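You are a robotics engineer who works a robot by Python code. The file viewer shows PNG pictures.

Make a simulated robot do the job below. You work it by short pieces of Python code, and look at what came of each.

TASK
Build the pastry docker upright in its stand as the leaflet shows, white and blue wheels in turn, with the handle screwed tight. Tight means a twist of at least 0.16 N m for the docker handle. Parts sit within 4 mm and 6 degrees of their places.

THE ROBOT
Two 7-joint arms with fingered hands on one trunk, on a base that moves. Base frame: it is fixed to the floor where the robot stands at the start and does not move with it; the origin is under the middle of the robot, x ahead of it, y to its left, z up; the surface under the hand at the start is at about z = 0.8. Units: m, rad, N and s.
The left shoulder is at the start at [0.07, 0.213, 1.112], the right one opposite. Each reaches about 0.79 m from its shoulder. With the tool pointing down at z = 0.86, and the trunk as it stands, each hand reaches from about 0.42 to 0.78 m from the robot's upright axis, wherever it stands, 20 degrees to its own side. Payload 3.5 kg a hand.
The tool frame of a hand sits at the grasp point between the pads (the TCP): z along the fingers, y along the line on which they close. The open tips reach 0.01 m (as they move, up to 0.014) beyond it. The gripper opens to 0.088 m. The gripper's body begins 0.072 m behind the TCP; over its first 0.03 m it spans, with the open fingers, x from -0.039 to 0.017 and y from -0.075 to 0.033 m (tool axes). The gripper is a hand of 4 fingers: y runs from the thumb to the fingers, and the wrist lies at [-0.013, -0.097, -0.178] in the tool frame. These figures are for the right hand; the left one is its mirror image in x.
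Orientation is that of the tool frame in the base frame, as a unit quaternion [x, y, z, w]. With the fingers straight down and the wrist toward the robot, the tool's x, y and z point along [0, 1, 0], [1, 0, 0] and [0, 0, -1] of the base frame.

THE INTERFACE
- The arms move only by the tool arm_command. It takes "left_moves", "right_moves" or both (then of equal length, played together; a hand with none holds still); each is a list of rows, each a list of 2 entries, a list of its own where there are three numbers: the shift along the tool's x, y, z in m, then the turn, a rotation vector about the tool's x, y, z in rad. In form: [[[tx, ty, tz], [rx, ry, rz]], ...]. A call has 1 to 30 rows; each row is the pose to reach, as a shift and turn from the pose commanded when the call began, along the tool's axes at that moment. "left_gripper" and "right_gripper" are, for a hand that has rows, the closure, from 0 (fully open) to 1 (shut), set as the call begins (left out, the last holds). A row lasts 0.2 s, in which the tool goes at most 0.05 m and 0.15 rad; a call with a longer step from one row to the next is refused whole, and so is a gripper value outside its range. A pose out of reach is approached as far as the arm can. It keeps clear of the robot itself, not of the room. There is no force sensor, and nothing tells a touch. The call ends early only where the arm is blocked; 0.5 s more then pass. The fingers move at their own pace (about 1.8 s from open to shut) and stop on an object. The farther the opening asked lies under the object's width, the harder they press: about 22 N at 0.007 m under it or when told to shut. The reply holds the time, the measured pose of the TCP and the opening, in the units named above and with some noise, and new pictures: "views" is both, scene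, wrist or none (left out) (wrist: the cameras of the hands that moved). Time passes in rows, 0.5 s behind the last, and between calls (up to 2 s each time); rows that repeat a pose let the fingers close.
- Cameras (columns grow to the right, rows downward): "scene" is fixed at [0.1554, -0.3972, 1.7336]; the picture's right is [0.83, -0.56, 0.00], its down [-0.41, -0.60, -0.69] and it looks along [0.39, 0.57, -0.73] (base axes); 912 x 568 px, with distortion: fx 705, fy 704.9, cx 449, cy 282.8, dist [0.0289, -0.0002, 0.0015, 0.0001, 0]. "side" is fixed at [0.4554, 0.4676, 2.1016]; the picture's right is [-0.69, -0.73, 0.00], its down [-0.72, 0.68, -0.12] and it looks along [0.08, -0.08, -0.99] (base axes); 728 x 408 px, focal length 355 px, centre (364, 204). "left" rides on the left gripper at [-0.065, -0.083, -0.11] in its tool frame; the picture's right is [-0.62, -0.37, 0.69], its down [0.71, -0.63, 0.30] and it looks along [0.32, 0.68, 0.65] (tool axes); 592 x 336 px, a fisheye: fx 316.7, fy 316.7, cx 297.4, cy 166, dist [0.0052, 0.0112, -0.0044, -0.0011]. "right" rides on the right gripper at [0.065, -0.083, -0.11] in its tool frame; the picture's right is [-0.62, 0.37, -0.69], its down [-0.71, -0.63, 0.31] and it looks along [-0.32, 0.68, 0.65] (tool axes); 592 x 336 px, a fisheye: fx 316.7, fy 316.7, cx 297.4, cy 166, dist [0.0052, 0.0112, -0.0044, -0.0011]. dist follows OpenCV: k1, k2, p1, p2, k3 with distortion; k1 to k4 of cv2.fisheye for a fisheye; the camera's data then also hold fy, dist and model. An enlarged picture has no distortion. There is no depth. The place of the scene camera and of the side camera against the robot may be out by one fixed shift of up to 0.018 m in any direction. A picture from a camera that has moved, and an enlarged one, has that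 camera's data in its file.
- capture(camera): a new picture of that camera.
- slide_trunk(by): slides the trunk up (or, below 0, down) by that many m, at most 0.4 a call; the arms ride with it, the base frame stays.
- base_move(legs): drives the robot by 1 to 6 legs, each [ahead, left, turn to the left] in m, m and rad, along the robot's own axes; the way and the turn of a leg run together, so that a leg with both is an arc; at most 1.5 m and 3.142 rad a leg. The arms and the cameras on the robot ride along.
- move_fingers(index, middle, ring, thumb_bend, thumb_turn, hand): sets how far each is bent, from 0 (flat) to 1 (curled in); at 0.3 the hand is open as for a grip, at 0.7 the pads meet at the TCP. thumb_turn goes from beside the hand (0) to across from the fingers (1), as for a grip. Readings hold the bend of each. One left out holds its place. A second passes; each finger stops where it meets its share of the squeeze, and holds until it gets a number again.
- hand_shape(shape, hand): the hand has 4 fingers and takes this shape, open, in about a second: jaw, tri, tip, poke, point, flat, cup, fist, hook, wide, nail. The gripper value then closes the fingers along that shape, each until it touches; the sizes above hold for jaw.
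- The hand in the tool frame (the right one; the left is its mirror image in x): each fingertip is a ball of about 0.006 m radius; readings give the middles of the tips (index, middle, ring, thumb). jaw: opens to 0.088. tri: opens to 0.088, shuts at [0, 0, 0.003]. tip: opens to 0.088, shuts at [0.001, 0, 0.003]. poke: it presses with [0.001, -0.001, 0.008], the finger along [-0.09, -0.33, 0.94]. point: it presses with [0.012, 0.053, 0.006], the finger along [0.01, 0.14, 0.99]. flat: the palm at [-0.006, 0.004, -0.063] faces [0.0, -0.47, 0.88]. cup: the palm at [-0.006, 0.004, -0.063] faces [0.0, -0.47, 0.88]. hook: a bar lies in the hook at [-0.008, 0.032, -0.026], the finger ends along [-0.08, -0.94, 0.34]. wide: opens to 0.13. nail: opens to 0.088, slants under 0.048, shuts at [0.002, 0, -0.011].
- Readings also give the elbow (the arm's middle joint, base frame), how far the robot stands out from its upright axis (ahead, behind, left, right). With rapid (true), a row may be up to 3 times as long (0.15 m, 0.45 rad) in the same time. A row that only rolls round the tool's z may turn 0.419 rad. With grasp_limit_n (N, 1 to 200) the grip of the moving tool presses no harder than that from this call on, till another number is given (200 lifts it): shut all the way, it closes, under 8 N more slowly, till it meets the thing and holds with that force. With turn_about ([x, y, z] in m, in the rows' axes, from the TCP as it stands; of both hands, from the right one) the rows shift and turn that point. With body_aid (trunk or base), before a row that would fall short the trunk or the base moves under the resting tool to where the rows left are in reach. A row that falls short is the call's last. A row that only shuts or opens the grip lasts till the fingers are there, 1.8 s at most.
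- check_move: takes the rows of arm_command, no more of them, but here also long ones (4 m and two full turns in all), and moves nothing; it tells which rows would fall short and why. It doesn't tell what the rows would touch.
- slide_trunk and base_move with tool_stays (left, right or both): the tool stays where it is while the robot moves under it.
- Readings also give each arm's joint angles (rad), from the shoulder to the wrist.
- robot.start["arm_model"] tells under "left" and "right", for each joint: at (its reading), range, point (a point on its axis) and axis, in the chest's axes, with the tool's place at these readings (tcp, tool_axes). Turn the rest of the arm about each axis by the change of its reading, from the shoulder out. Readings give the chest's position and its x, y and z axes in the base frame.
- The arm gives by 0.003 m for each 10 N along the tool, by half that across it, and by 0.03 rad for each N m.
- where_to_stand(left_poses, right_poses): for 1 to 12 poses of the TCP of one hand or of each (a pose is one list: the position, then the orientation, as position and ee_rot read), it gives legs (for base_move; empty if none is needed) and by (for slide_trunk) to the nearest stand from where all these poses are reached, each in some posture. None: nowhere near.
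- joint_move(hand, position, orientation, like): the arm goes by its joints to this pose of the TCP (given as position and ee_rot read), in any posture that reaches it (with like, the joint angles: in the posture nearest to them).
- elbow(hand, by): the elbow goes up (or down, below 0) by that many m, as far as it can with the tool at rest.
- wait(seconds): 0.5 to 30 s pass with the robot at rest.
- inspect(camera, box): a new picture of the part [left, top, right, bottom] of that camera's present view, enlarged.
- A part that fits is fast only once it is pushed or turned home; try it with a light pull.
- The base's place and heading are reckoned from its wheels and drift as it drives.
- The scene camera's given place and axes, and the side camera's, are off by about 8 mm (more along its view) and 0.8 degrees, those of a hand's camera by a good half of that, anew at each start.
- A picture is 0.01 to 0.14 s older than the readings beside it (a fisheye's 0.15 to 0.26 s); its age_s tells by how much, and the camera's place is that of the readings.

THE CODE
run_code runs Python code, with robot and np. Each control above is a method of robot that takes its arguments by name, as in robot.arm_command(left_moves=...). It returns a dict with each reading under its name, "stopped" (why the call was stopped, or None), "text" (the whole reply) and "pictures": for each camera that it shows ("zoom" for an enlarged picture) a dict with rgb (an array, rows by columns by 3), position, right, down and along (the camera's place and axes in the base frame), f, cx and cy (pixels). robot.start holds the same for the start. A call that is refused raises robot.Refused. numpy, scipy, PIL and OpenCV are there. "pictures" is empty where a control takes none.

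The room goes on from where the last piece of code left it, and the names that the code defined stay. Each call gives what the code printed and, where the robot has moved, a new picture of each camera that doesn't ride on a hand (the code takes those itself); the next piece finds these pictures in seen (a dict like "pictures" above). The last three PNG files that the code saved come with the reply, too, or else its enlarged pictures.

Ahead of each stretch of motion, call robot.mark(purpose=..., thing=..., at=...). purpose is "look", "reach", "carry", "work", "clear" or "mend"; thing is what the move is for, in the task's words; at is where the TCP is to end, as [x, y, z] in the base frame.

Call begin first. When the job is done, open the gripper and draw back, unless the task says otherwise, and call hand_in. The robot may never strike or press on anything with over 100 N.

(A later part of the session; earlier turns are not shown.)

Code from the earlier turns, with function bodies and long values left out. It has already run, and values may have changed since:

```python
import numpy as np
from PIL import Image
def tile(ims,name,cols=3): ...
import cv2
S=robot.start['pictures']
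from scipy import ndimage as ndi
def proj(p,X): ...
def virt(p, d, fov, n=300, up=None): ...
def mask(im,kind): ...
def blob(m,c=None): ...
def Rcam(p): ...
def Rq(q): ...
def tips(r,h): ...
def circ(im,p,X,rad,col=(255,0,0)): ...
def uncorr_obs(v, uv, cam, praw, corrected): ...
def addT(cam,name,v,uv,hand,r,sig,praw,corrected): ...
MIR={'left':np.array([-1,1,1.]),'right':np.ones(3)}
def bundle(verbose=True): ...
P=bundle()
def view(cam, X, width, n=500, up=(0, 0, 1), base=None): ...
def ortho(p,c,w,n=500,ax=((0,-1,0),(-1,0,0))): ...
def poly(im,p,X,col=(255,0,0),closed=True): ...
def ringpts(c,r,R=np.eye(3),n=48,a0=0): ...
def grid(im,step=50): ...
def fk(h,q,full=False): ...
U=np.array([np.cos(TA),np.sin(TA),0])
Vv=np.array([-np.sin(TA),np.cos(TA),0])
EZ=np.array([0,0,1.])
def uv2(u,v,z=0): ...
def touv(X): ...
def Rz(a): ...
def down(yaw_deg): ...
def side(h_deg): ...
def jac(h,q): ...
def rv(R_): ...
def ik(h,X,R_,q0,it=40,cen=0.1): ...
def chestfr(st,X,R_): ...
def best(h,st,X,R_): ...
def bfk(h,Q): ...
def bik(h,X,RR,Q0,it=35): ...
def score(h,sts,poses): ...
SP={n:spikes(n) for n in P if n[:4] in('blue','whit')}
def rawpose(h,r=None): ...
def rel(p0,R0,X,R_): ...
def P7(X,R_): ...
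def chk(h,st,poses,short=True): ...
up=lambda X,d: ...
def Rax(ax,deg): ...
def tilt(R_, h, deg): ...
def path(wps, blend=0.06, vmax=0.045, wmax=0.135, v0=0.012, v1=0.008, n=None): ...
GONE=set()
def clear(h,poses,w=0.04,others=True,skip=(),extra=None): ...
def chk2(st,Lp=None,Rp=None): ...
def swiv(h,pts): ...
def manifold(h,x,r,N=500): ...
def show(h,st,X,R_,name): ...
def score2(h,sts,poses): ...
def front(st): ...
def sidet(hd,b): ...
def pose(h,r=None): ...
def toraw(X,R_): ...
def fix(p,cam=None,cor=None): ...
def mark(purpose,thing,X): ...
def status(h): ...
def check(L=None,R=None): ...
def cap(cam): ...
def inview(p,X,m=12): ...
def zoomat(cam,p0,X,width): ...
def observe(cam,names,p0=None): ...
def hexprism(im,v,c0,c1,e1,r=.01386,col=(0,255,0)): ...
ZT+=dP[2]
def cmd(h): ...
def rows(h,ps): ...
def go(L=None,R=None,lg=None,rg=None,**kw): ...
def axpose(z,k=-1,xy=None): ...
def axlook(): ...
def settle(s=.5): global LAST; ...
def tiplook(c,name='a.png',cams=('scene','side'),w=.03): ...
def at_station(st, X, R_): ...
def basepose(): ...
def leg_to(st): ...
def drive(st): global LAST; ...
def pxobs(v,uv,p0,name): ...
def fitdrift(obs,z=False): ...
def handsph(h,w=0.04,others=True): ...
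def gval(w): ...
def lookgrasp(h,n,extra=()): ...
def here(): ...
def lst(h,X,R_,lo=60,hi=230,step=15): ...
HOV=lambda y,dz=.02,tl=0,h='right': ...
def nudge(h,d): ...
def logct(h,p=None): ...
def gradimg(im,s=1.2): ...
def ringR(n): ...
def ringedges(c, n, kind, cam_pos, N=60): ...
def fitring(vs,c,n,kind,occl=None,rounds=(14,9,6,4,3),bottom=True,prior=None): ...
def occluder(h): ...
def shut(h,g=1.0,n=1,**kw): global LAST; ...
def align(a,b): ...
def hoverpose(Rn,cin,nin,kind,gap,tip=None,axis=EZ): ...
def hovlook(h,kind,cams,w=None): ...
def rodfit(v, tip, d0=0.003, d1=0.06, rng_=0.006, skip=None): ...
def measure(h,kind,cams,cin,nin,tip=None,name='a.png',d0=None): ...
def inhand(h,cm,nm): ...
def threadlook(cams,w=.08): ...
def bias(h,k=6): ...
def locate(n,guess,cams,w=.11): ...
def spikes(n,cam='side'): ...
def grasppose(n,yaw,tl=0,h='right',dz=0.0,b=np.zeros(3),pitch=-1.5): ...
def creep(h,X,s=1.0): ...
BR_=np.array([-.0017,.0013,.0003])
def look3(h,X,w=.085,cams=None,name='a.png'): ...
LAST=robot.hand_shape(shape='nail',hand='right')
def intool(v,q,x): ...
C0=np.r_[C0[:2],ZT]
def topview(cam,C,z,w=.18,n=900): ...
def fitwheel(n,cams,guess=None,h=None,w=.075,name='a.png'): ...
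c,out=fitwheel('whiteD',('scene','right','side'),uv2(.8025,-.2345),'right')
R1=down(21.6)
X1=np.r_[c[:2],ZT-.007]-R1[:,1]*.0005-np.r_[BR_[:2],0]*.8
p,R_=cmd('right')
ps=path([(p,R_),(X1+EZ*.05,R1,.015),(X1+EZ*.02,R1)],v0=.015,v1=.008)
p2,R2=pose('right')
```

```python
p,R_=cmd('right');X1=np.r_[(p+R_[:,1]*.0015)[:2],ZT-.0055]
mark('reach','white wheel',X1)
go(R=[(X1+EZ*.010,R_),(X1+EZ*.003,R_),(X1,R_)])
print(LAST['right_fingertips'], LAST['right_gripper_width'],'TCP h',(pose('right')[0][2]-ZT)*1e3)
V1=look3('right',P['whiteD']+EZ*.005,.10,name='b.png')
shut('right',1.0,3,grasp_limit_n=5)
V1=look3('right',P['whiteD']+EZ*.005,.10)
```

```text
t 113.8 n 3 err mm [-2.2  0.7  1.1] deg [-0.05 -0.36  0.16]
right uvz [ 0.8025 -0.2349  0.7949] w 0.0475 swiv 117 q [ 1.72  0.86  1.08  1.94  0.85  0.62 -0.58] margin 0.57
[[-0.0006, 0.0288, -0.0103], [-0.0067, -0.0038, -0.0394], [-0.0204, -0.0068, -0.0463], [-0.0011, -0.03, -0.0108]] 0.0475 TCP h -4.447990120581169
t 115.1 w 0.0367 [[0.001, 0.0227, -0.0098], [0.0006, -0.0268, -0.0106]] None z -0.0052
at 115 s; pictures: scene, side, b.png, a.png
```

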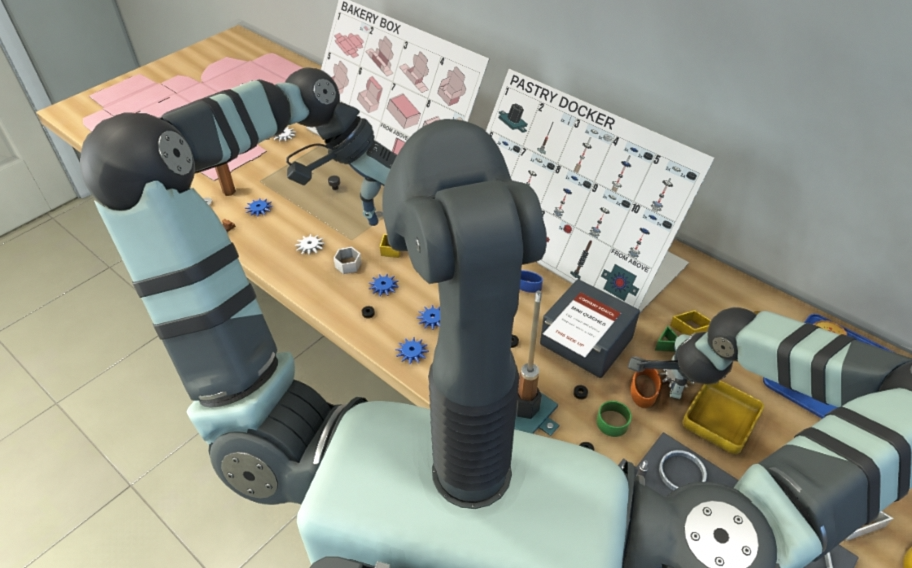

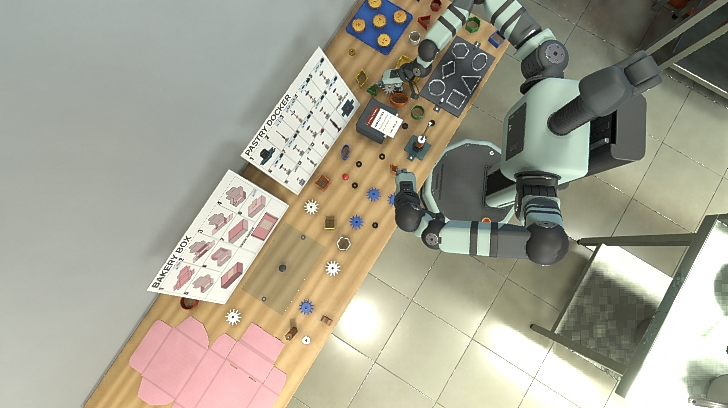

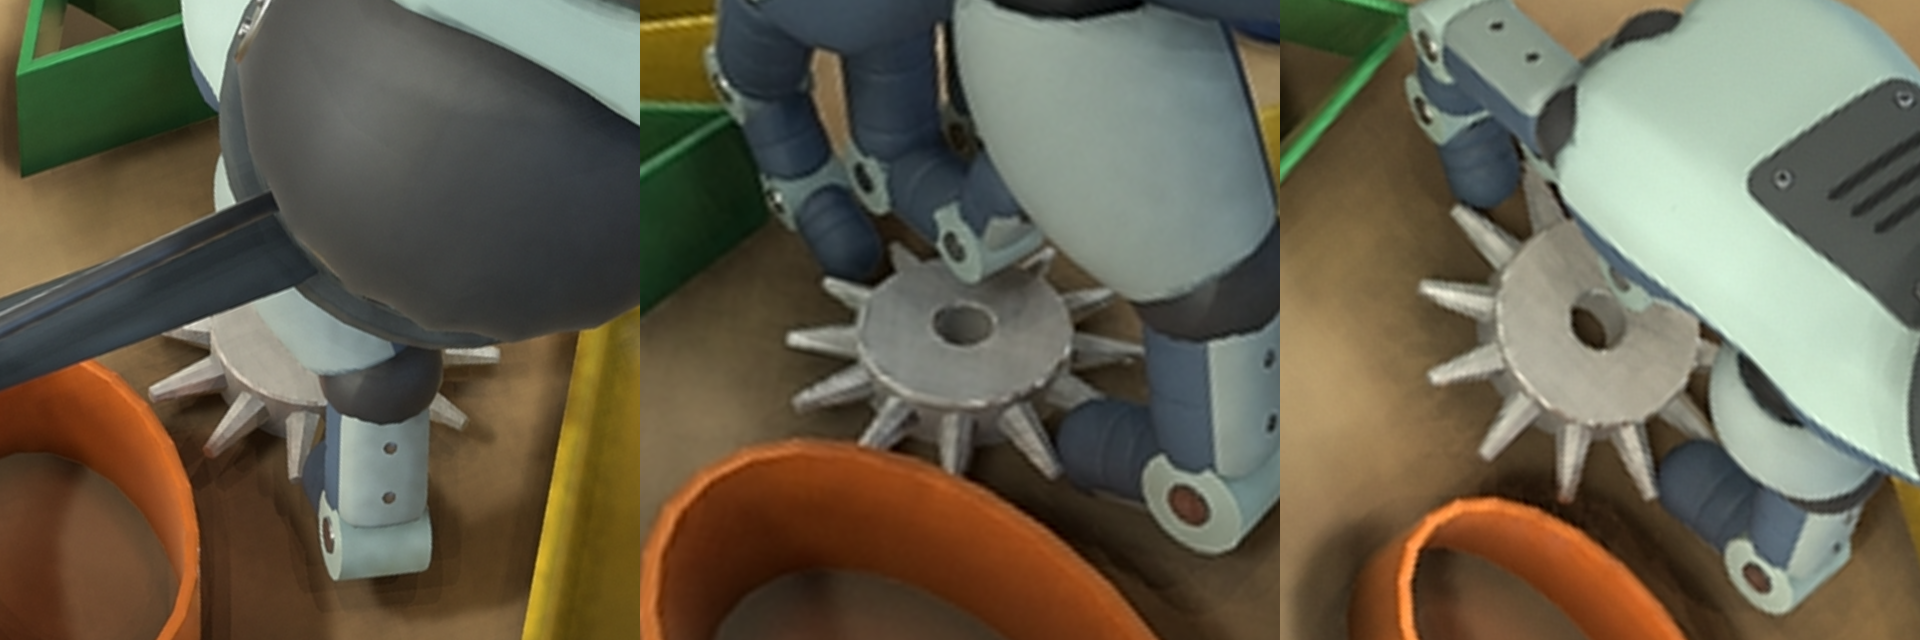

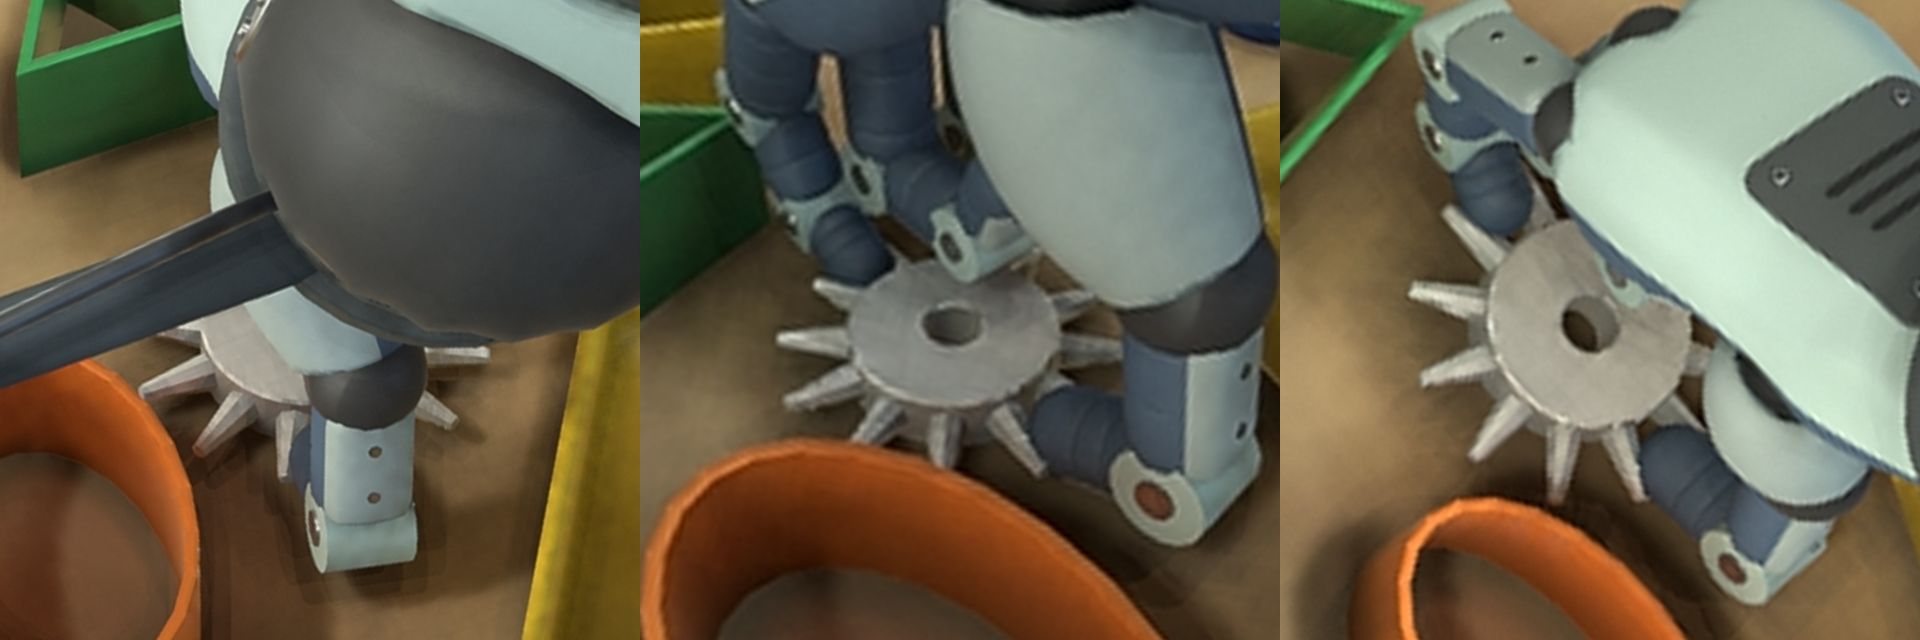

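```python
p,R_=cmd('right')
mark('carry','white wheel',p+EZ*.024)
go(R=[(p+EZ*z,R_) for z in(.008,.016,.024)])
print(LAST['right_fingertips'], LAST['right_gripper_width'])
p2,R2=pose('right');V1=look3('right',p2+R2@np.array([0,-.002,-.011]),.10)
```

```text
t 116.2 n 3 err mm [-1.9  0.4  0.6] deg [ 0.05 -0.15 -0.09]
right uvz [ 0.8027 -0.2353  0.8184] w 0.0289 swiv 116 q [ 1.78  0.87  1.1   1.97  0.92  0.58 -0.53] margin 0.54
[[0.0005, 0.0173, -0.0082], [-0.0067, -0.0038, -0.0394], [-0.0204, -0.0068, -0.0463], [0.0008, -0.0291, -0.0097]] 0.0289
at 116 s; pictures: scene, side, a.png
```

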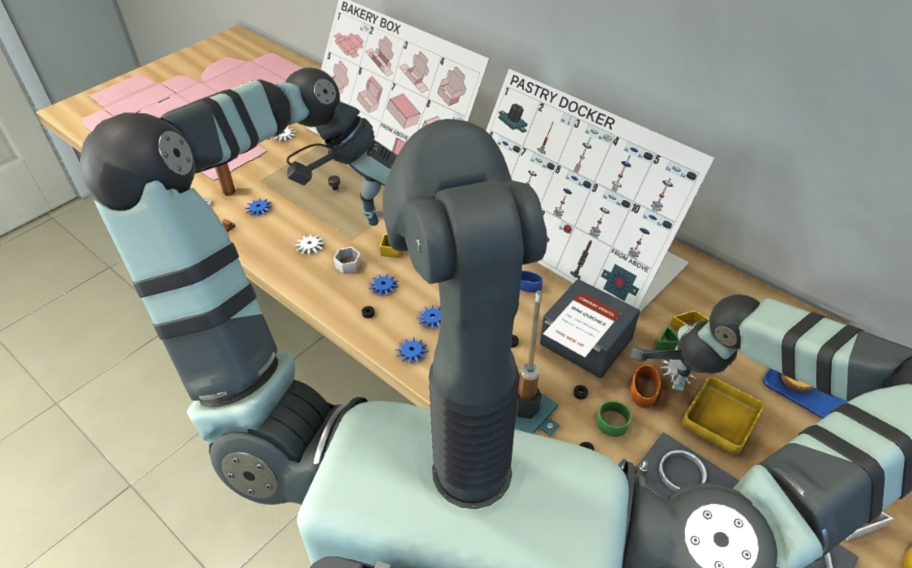

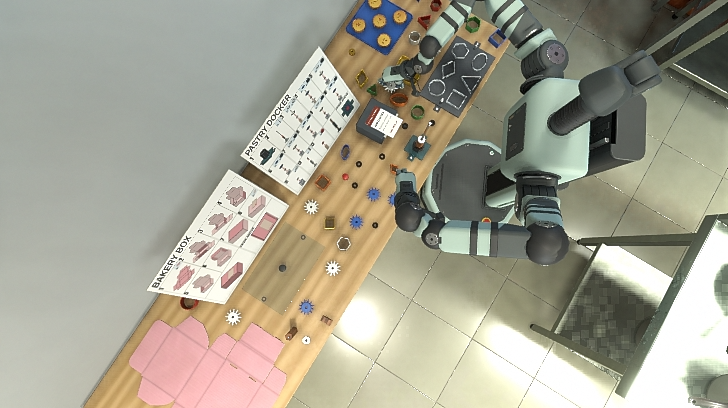

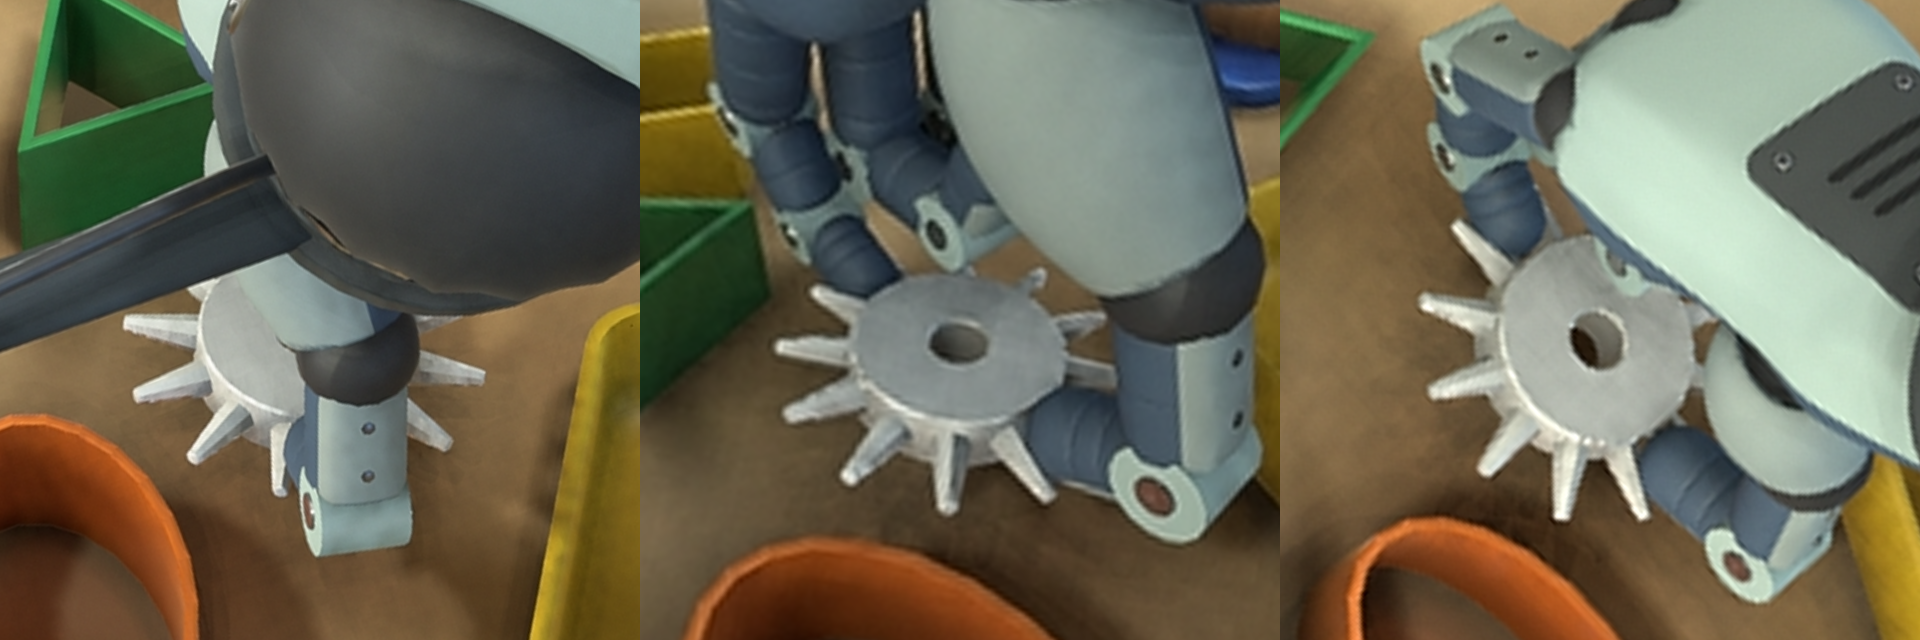

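```python
def occ_nail(h):
    p,R_=pose(h);Tp=np.array(LAST[h+'_fingertips']);m=MIR[h]
    sp=[]
    for t,s,L_ in((Tp[0],1,.014),(Tp[3],-1,.022)):
        for a in np.linspace(0,1,5): sp.append(np.r_[t+a*L_*np.array([0,s*.86,-.5]),.0072 if a<1 else .011])
    j=Tp[3]+.022*np.array([0,-.86,-.5])
    for a in(.3,.6,.9): sp.append(np.r_[j+a*np.array([0,.008,-.03]),.010])
    sp+=[np.r_[np.array([.002,-.032,-.066])*m,.019],np.r_[np.array([.002,-.025,-.08])*m,.02],np.r_[np.array([-.008,-.0035,-.036])*m,.009],np.r_[np.array([-.009,.009,-.029])*m,.011],np.r_[np.array([-.024,.006,-.035])*m,.011],np.r_[np.array([-.01,.022,-.04])*m,.011]]
    for y in(-.03,0,.02):
        for x in(-.02,.005): sp.append(np.r_[np.array([x,y,-.09])*m,.022])
    sp=np.array(sp);C=p+sp[:,:3]@R_.T;r=sp[:,3]
    def f(v,X):
        o=v['position'];d=X-o;L_=np.linalg.norm(d,axis=1);d=d/L_[:,None]
        t=(C-o)@d.T;dist=np.linalg.norm((C-o)[:,None]-t[...,None]*d[None],axis=2)
        return ((dist<r[:,None])&(t<L_[None]+.002)).any(0)
    return f
def seat(h,kind,cams,cin,nin=(0,0,-1),w=.08,name='a.png',fresh=True):
    p,R_=pose(h);c=p+R_@np.array(cin);n=R_@np.array(nin,float)
    if fresh:
        for cam in cams:
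            if cam in('scene','side'): S[cam]=cap(cam)
    vs=[view(cam,c,w,600) for cam in cams]
    c,n,ims,q=fitring(vs,c,n,kind,occ_nail(h),rounds=(26,18,12,8,5,3),bottom=kind in'gk')
    tile([Image.fromarray(i) for i in ims],name,3)
    ci,ni=R_.T@(c-p),R_.T@n;print('in tool',(ci*1e3).round(1),ni.round(3),'q %.2f'%q,'tips',[LAST[h+'_fingertips'][i] for i in(0,3)],LAST[h+'_gripper_width'],'t',LAST['time_s']);return ci,ni
ci,ni=seat('right','w',('right','side'),(0,-.006,-.013),name='b.png')
settle(1.0)
ci,ni=seat('right','w',('right','side'),ci,ni)
```

```text
in tool [ 2.  -4.4 -9.9] [-0.111 -0.027 -0.993] q 0.77 tips [[0.0005, 0.0173, -0.0082], [0.0008, -0.0291, -0.0097]] 0.0289 t 116.2
in tool [ 2.1 -6.1 -8.1] [-0.11   0.078 -0.991] q 0.87 tips [[0.0021, 0.0132, -0.0068], [0.0008, -0.0312, -0.0088]] 0.0281 t 117.2
at 117 s; pictures: scene, side, b.png, a.png
```

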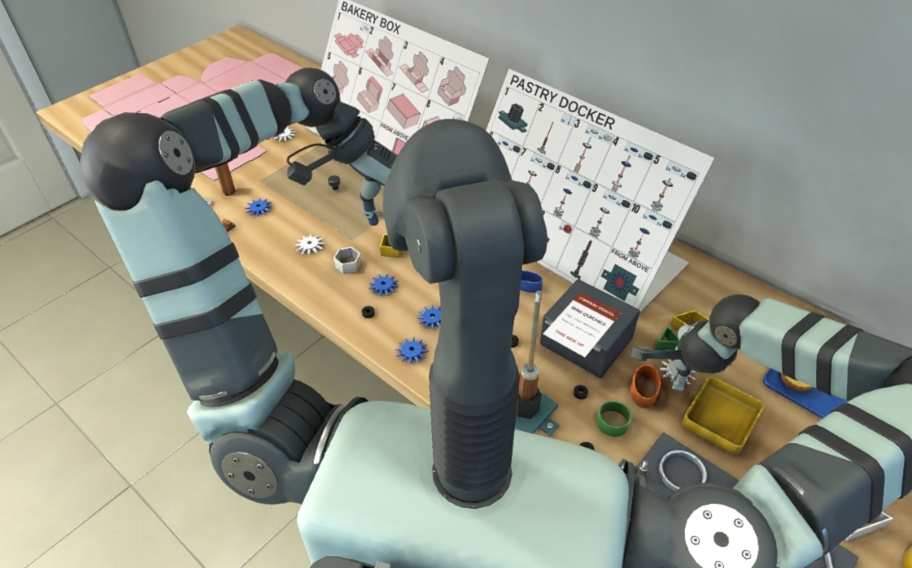

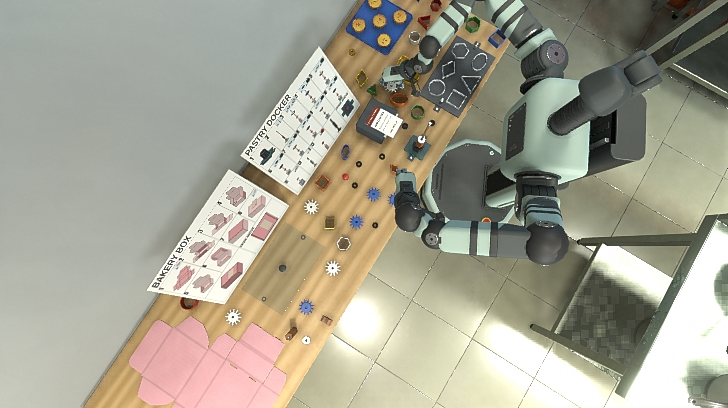

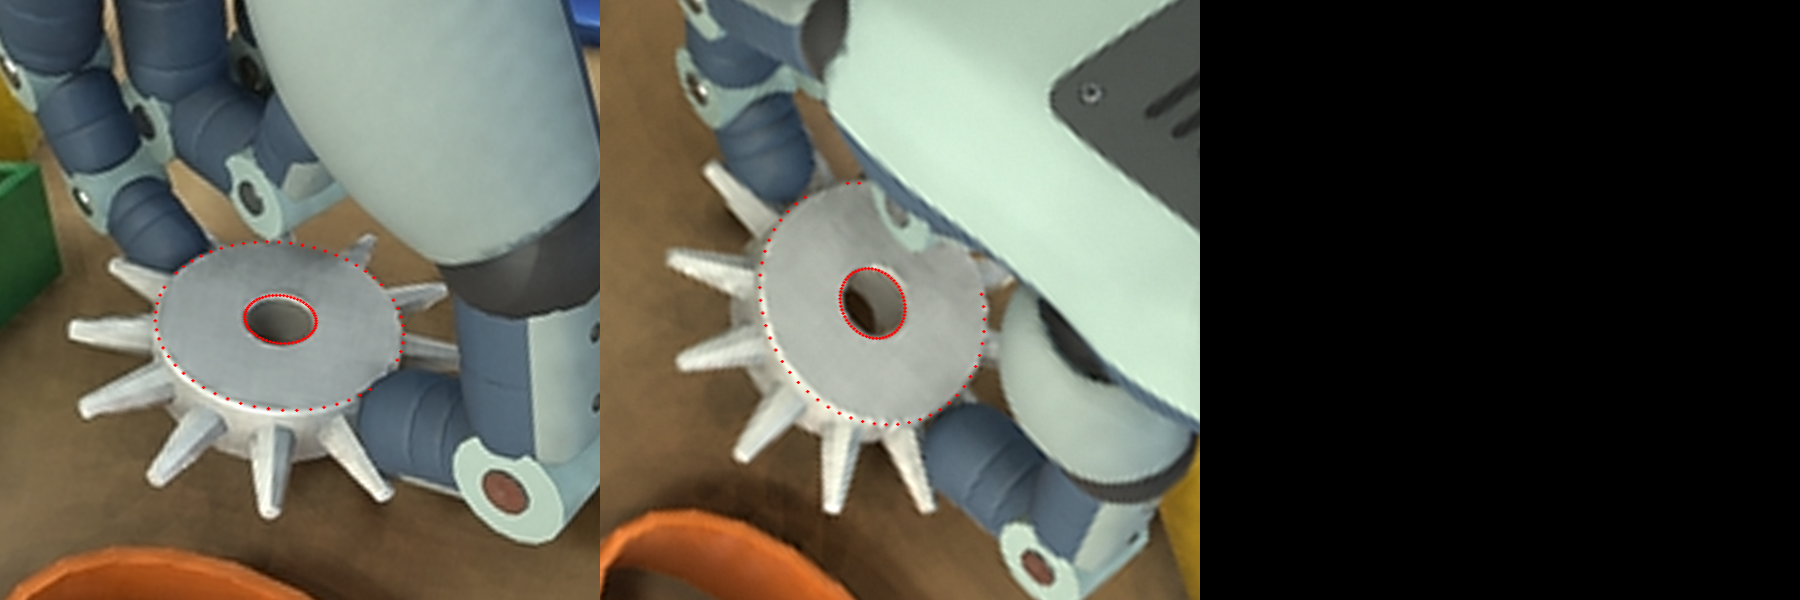

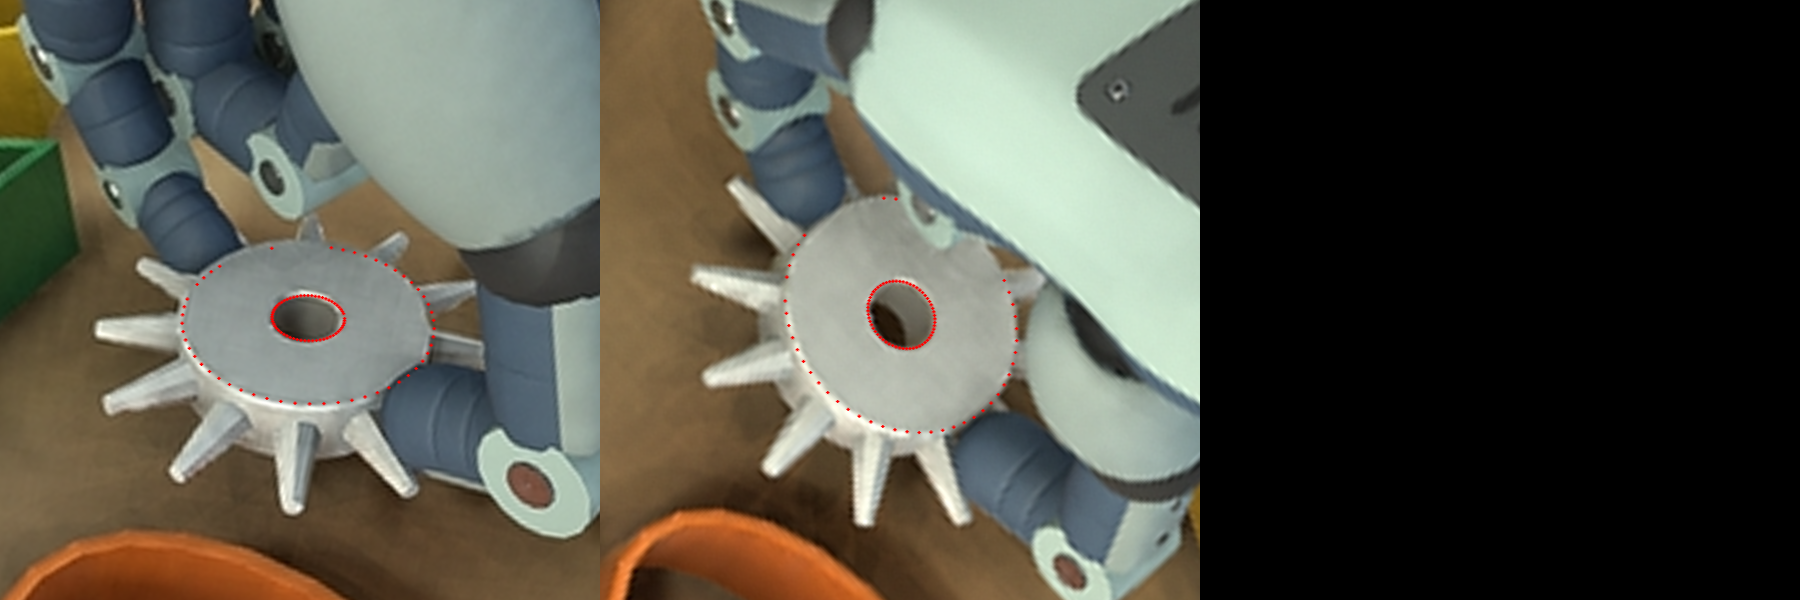

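```python
mark('mend','white wheel',cmd('right')[0])
LAST=robot.move_fingers(ring=0.95,hand='right')
print(LAST['right_bend'],LAST['right_shape'],LAST['stopped'])
ci,ni=seat('right','w',('right','side'),ci,ni)
```

```text
[0.72, 0.93, 0.95, 0.38, 1.0] fingers None
in tool [ 1.8 -9.7 -7.2] [-0.087  0.013 -0.996] q 0.89 tips [[0.0019, 0.0117, -0.0065], [0.0002, -0.0338, -0.0083]] 0.0305 t 118.1
at 118 s; pictures: scene, side, a.png
```

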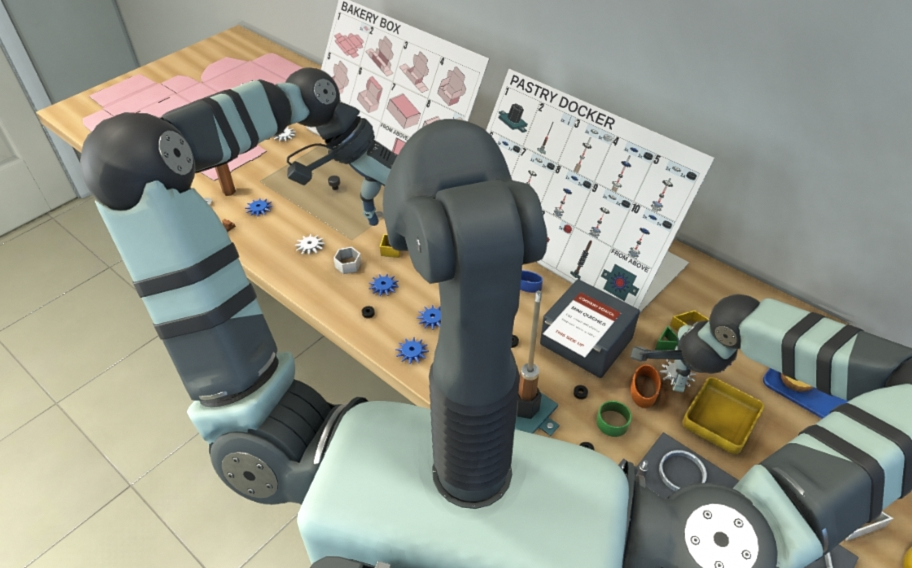

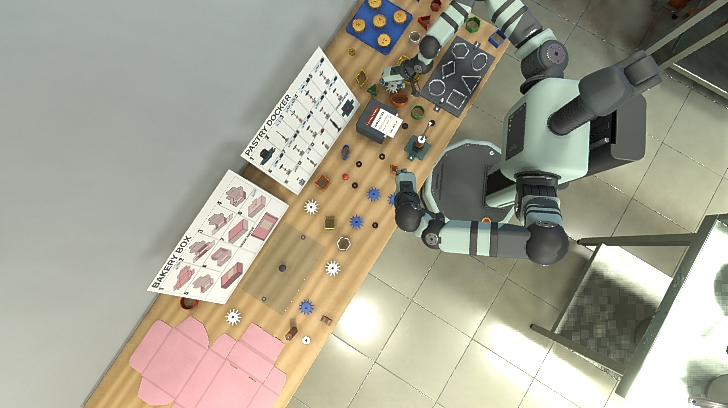

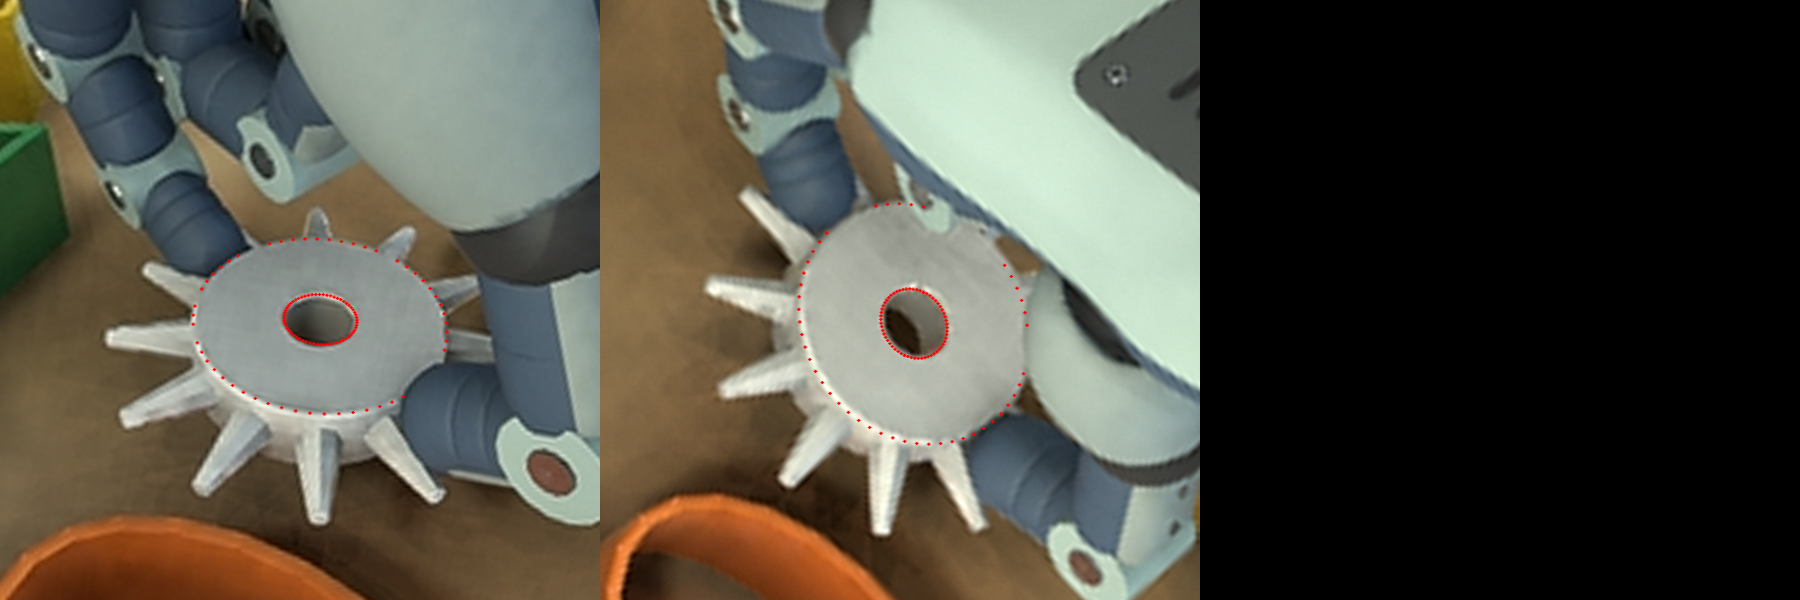

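```python
settle(1.0)
print(LAST['right_bend'],LAST['right_shape'],LAST['stopped'])
ci,ni=seat('right','w',('right','side'),ci,ni)
```

```text
[0.72, 0.93, 0.95, 0.38, 1.0] fingers None
in tool [ 1.8 -9.8 -7.3] [-0.086  0.016 -0.996] q 0.79 tips [[0.0019, 0.0117, -0.0065], [0.0002, -0.0338, -0.0083]] 0.0305 t 119.1
at 119 s; pictures: scene, side, a.png
```

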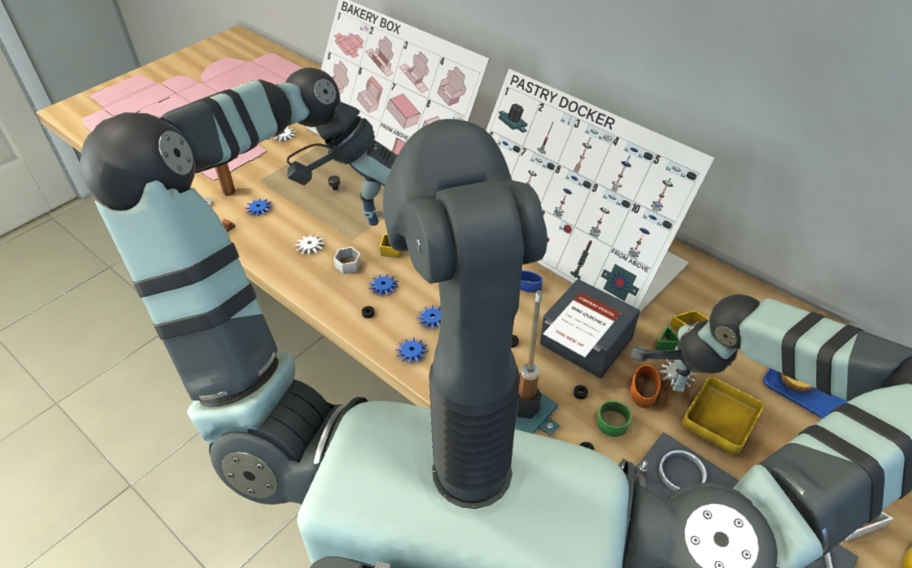

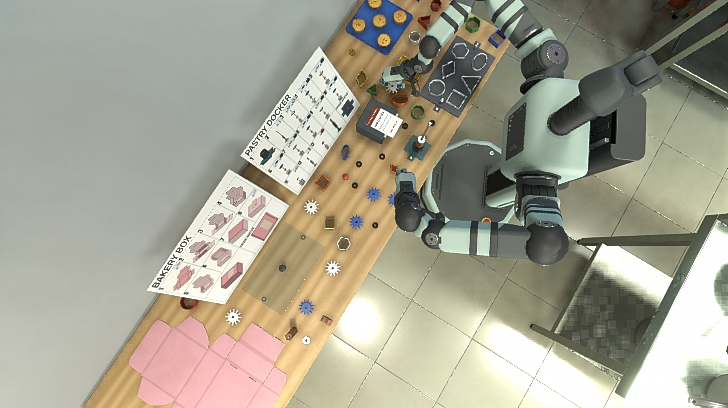

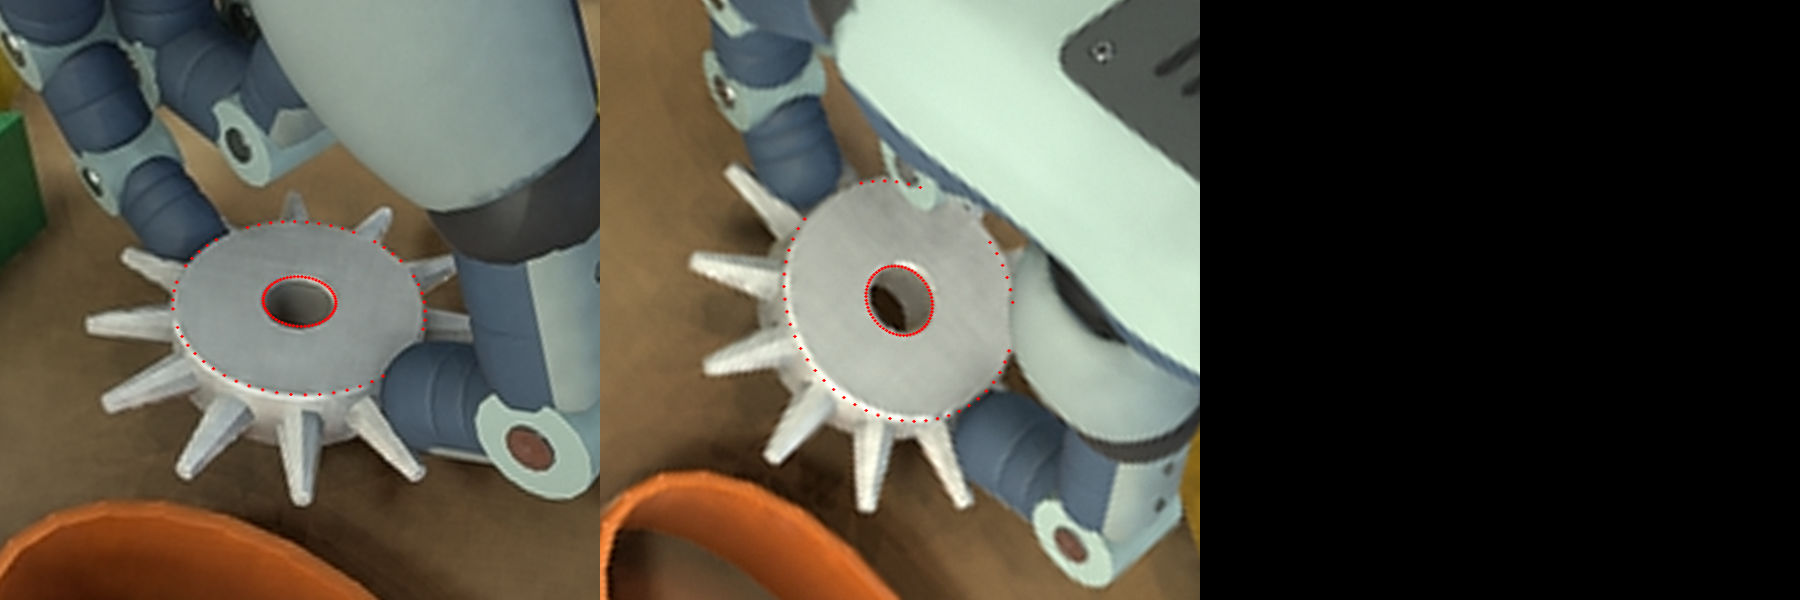

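```python
p,R_=cmd('right');GONE.add('whiteD') if isinstance(GONE,set) else GONE.append('whiteD')
for yaw in(35,45,55,70):
    Xh,Rh=hoverpose(down(yaw),ci,ni,'w',.008);Xh=Xh-np.r_[BR_[:2],0]
    ps=path([(p,R_),(p+EZ*.07,R_,.04),(np.r_[uv2(.67,-.16)[:2],Xh[2]+.012],Rh,.07),(Xh+EZ*.006,Rh,.01),(Xh,Rh)],vmax=.036,v0=.01,v1=.006)
    print(yaw,len(ps),check(R=ps)[:300],clear('right',ps[2:],.04,'tip'))
print(touv(Xh))
```

```text
35 15 OK [(9.4, 'rod', 12, 10), (60.9, 'gtri', 0, 0), (62.0, 'or1', 0, 10), (63.4, 'or0', 0, 10)]
45 15 OK [(9.7, 'rod', 12, 10), (61.1, 'gtri', 0, 0), (62.3, 'or1', 0, 10), (63.8, 'or0', 0, 10)]
55 15 OK [(9.9, 'rod', 12, 10), (61.4, 'gtri', 0, 0), (62.6, 'or1', 0, 10), (64.1, 'or0', 0, 10)]
70 15 OK [(10.2, 'rod', 12, 10), (61.9, 'gtri', 0, 0), (63.1, 'or1', 0, 10), (64.6, 'or0', 0, 10)]
[ 0.5958 -0.0815  1.0824]
at 119 s; pictures: scene, side
```

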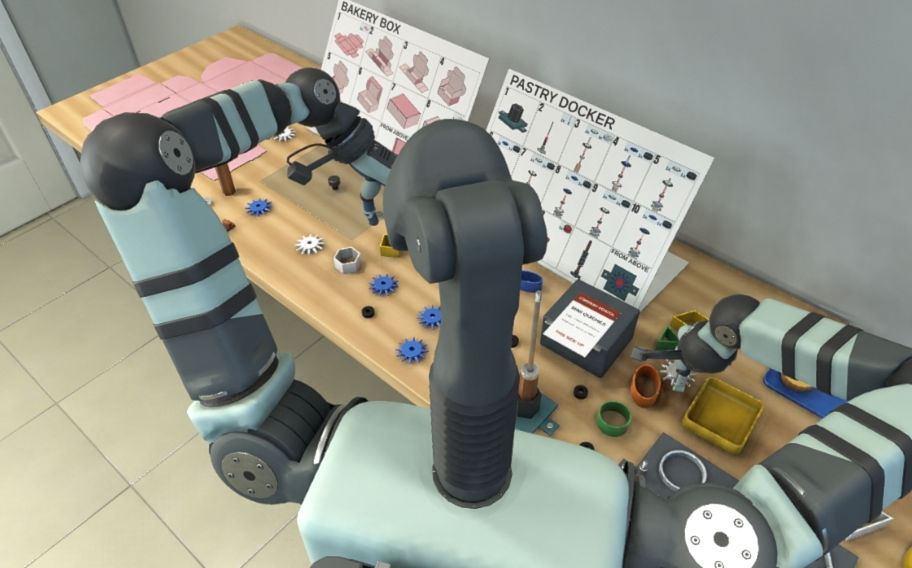

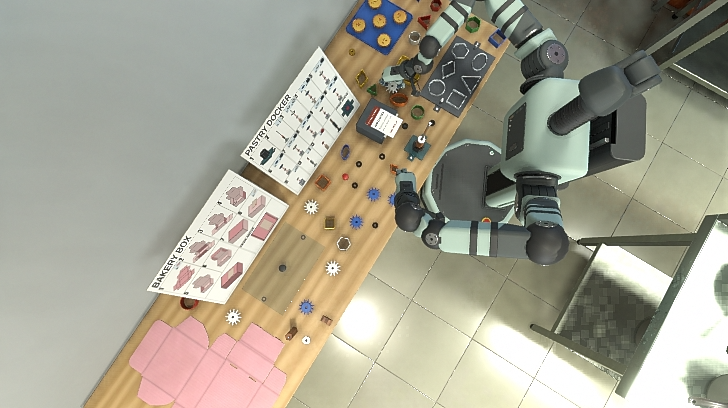

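```python
mark('carry','white wheel',Xh)
go(R=ps);settle(.5)
S['scene']=cap('scene');S['side']=cap('side')
occluder_tip=occluder;occluder=occ_nail
cm,nm=measure('right','w',('right','left','scene'),ci,ni)
print(LAST['right_fingertips'])
```

```text
t 123.3 n 15 err mm [-2.5  2.2  0.2] deg [-0.13 -0.07  0.2 ]
right uvz [ 0.5939 -0.0787  1.0827] w 0.0305 swiv 122 q [ 2.35  0.46  1.56  2.13  1.14 -0.16 -0.52] margin 0.33
right rod off 0.9 slope 0.000 sc 31 ring-rod lateral -0.3 tilt [-0.1 -0.2] q 0.51
left rod off 0.4 slope -0.005 sc 26 ring-rod lateral -0.8 tilt [10.4 10.8] q 0.77
scene rod off 0.1 slope 0.000 sc 26 ring-rod lateral -1.1 tilt [-9.4 -2.6] q 0.77
offset uv mm [0.3 1. ] gap [9.3 8.  8.5] by arm [-0.5  1.1  7.8]
[[0.0019, 0.0117, -0.0065], [-0.0067, -0.0038, -0.0394], [-0.0207, -0.0082, -0.0453], [0.0002, -0.0338, -0.0083]]
at 124 s; pictures: scene, side, a.png
```

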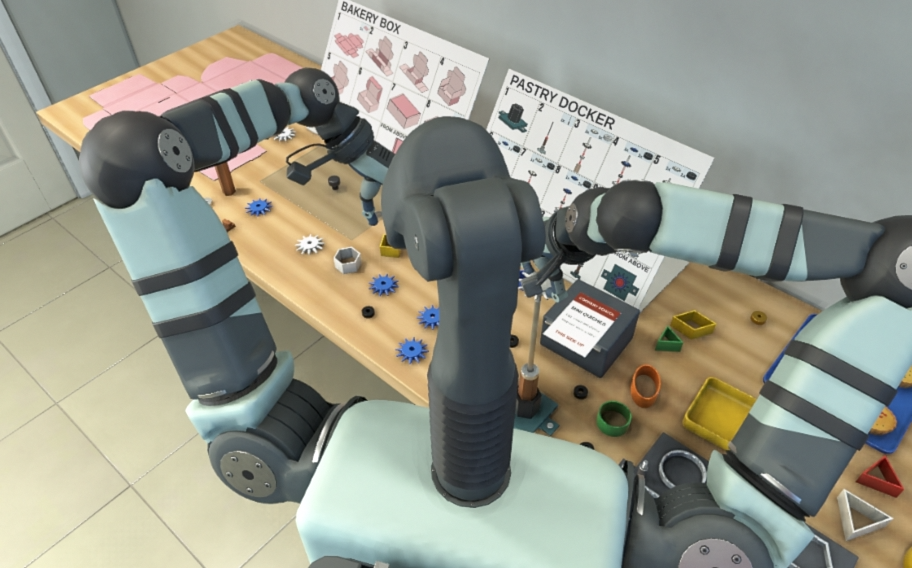

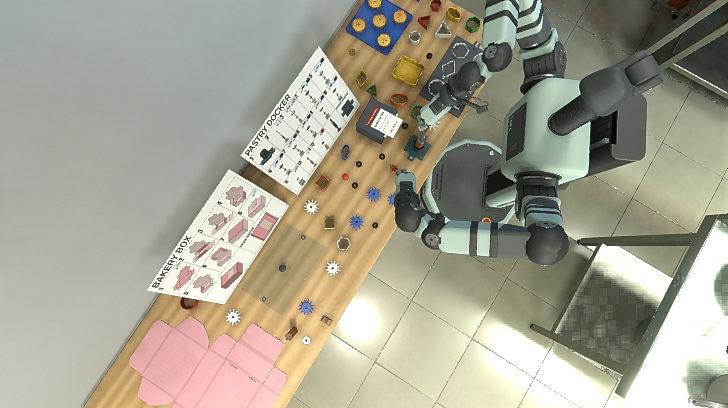

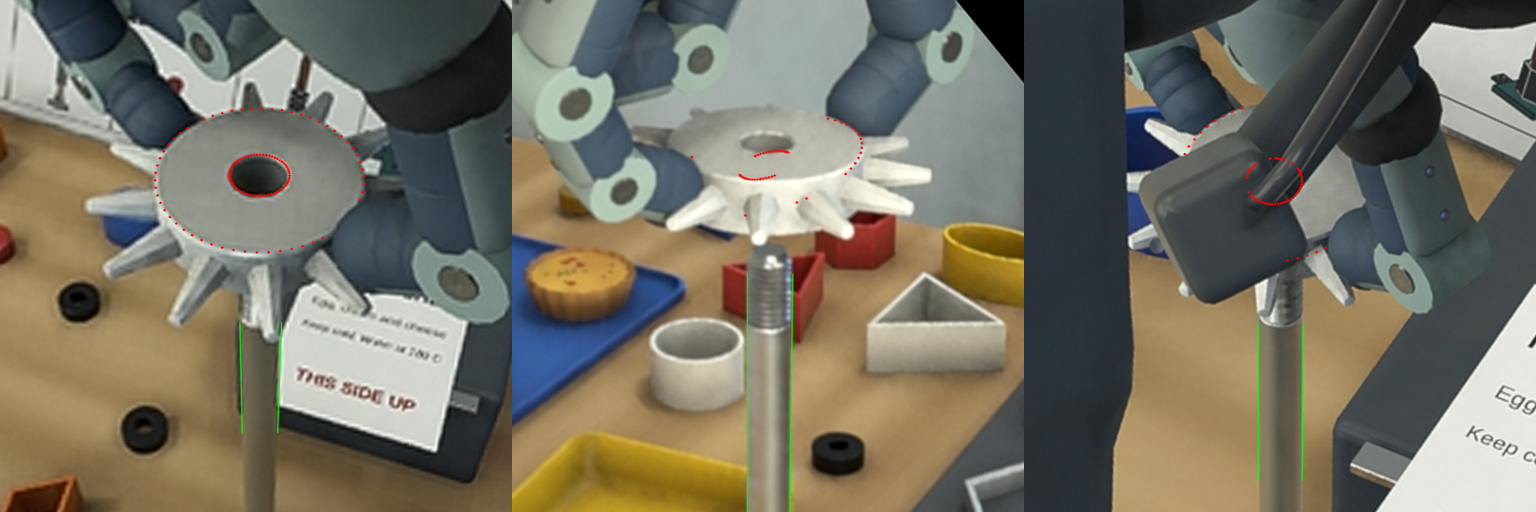

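```python
p,R_=cmd('right');d=-U*.0002-Vv*.0007
mark('carry','white wheel',p+d-EZ*.026)
go(R=[(p+d-EZ*z,R_) for z in(.003,.007,.011,.015,.020,.026)])
S['scene']=cap('scene');threadlook(('right','left','scene'),.09)
print(LAST['right_fingertips'])
```

```text
t 125.4 n 6 err mm [-0.3  1.3 -0.6] deg [-0.13 -0.07  0.2 ]
right uvz [ 0.5956 -0.0808  1.0559] w 0.0304 swiv 121 q [ 2.3   0.46  1.54  2.19  1.13 -0.09 -0.5 ] margin 0.33
[[0.0019, 0.0117, -0.0065], [-0.0067, -0.0038, -0.0394], [-0.0207, -0.0082, -0.0453], [0.0002, -0.0338, -0.0083]]
at 125 s; pictures: scene, side, a.png
```

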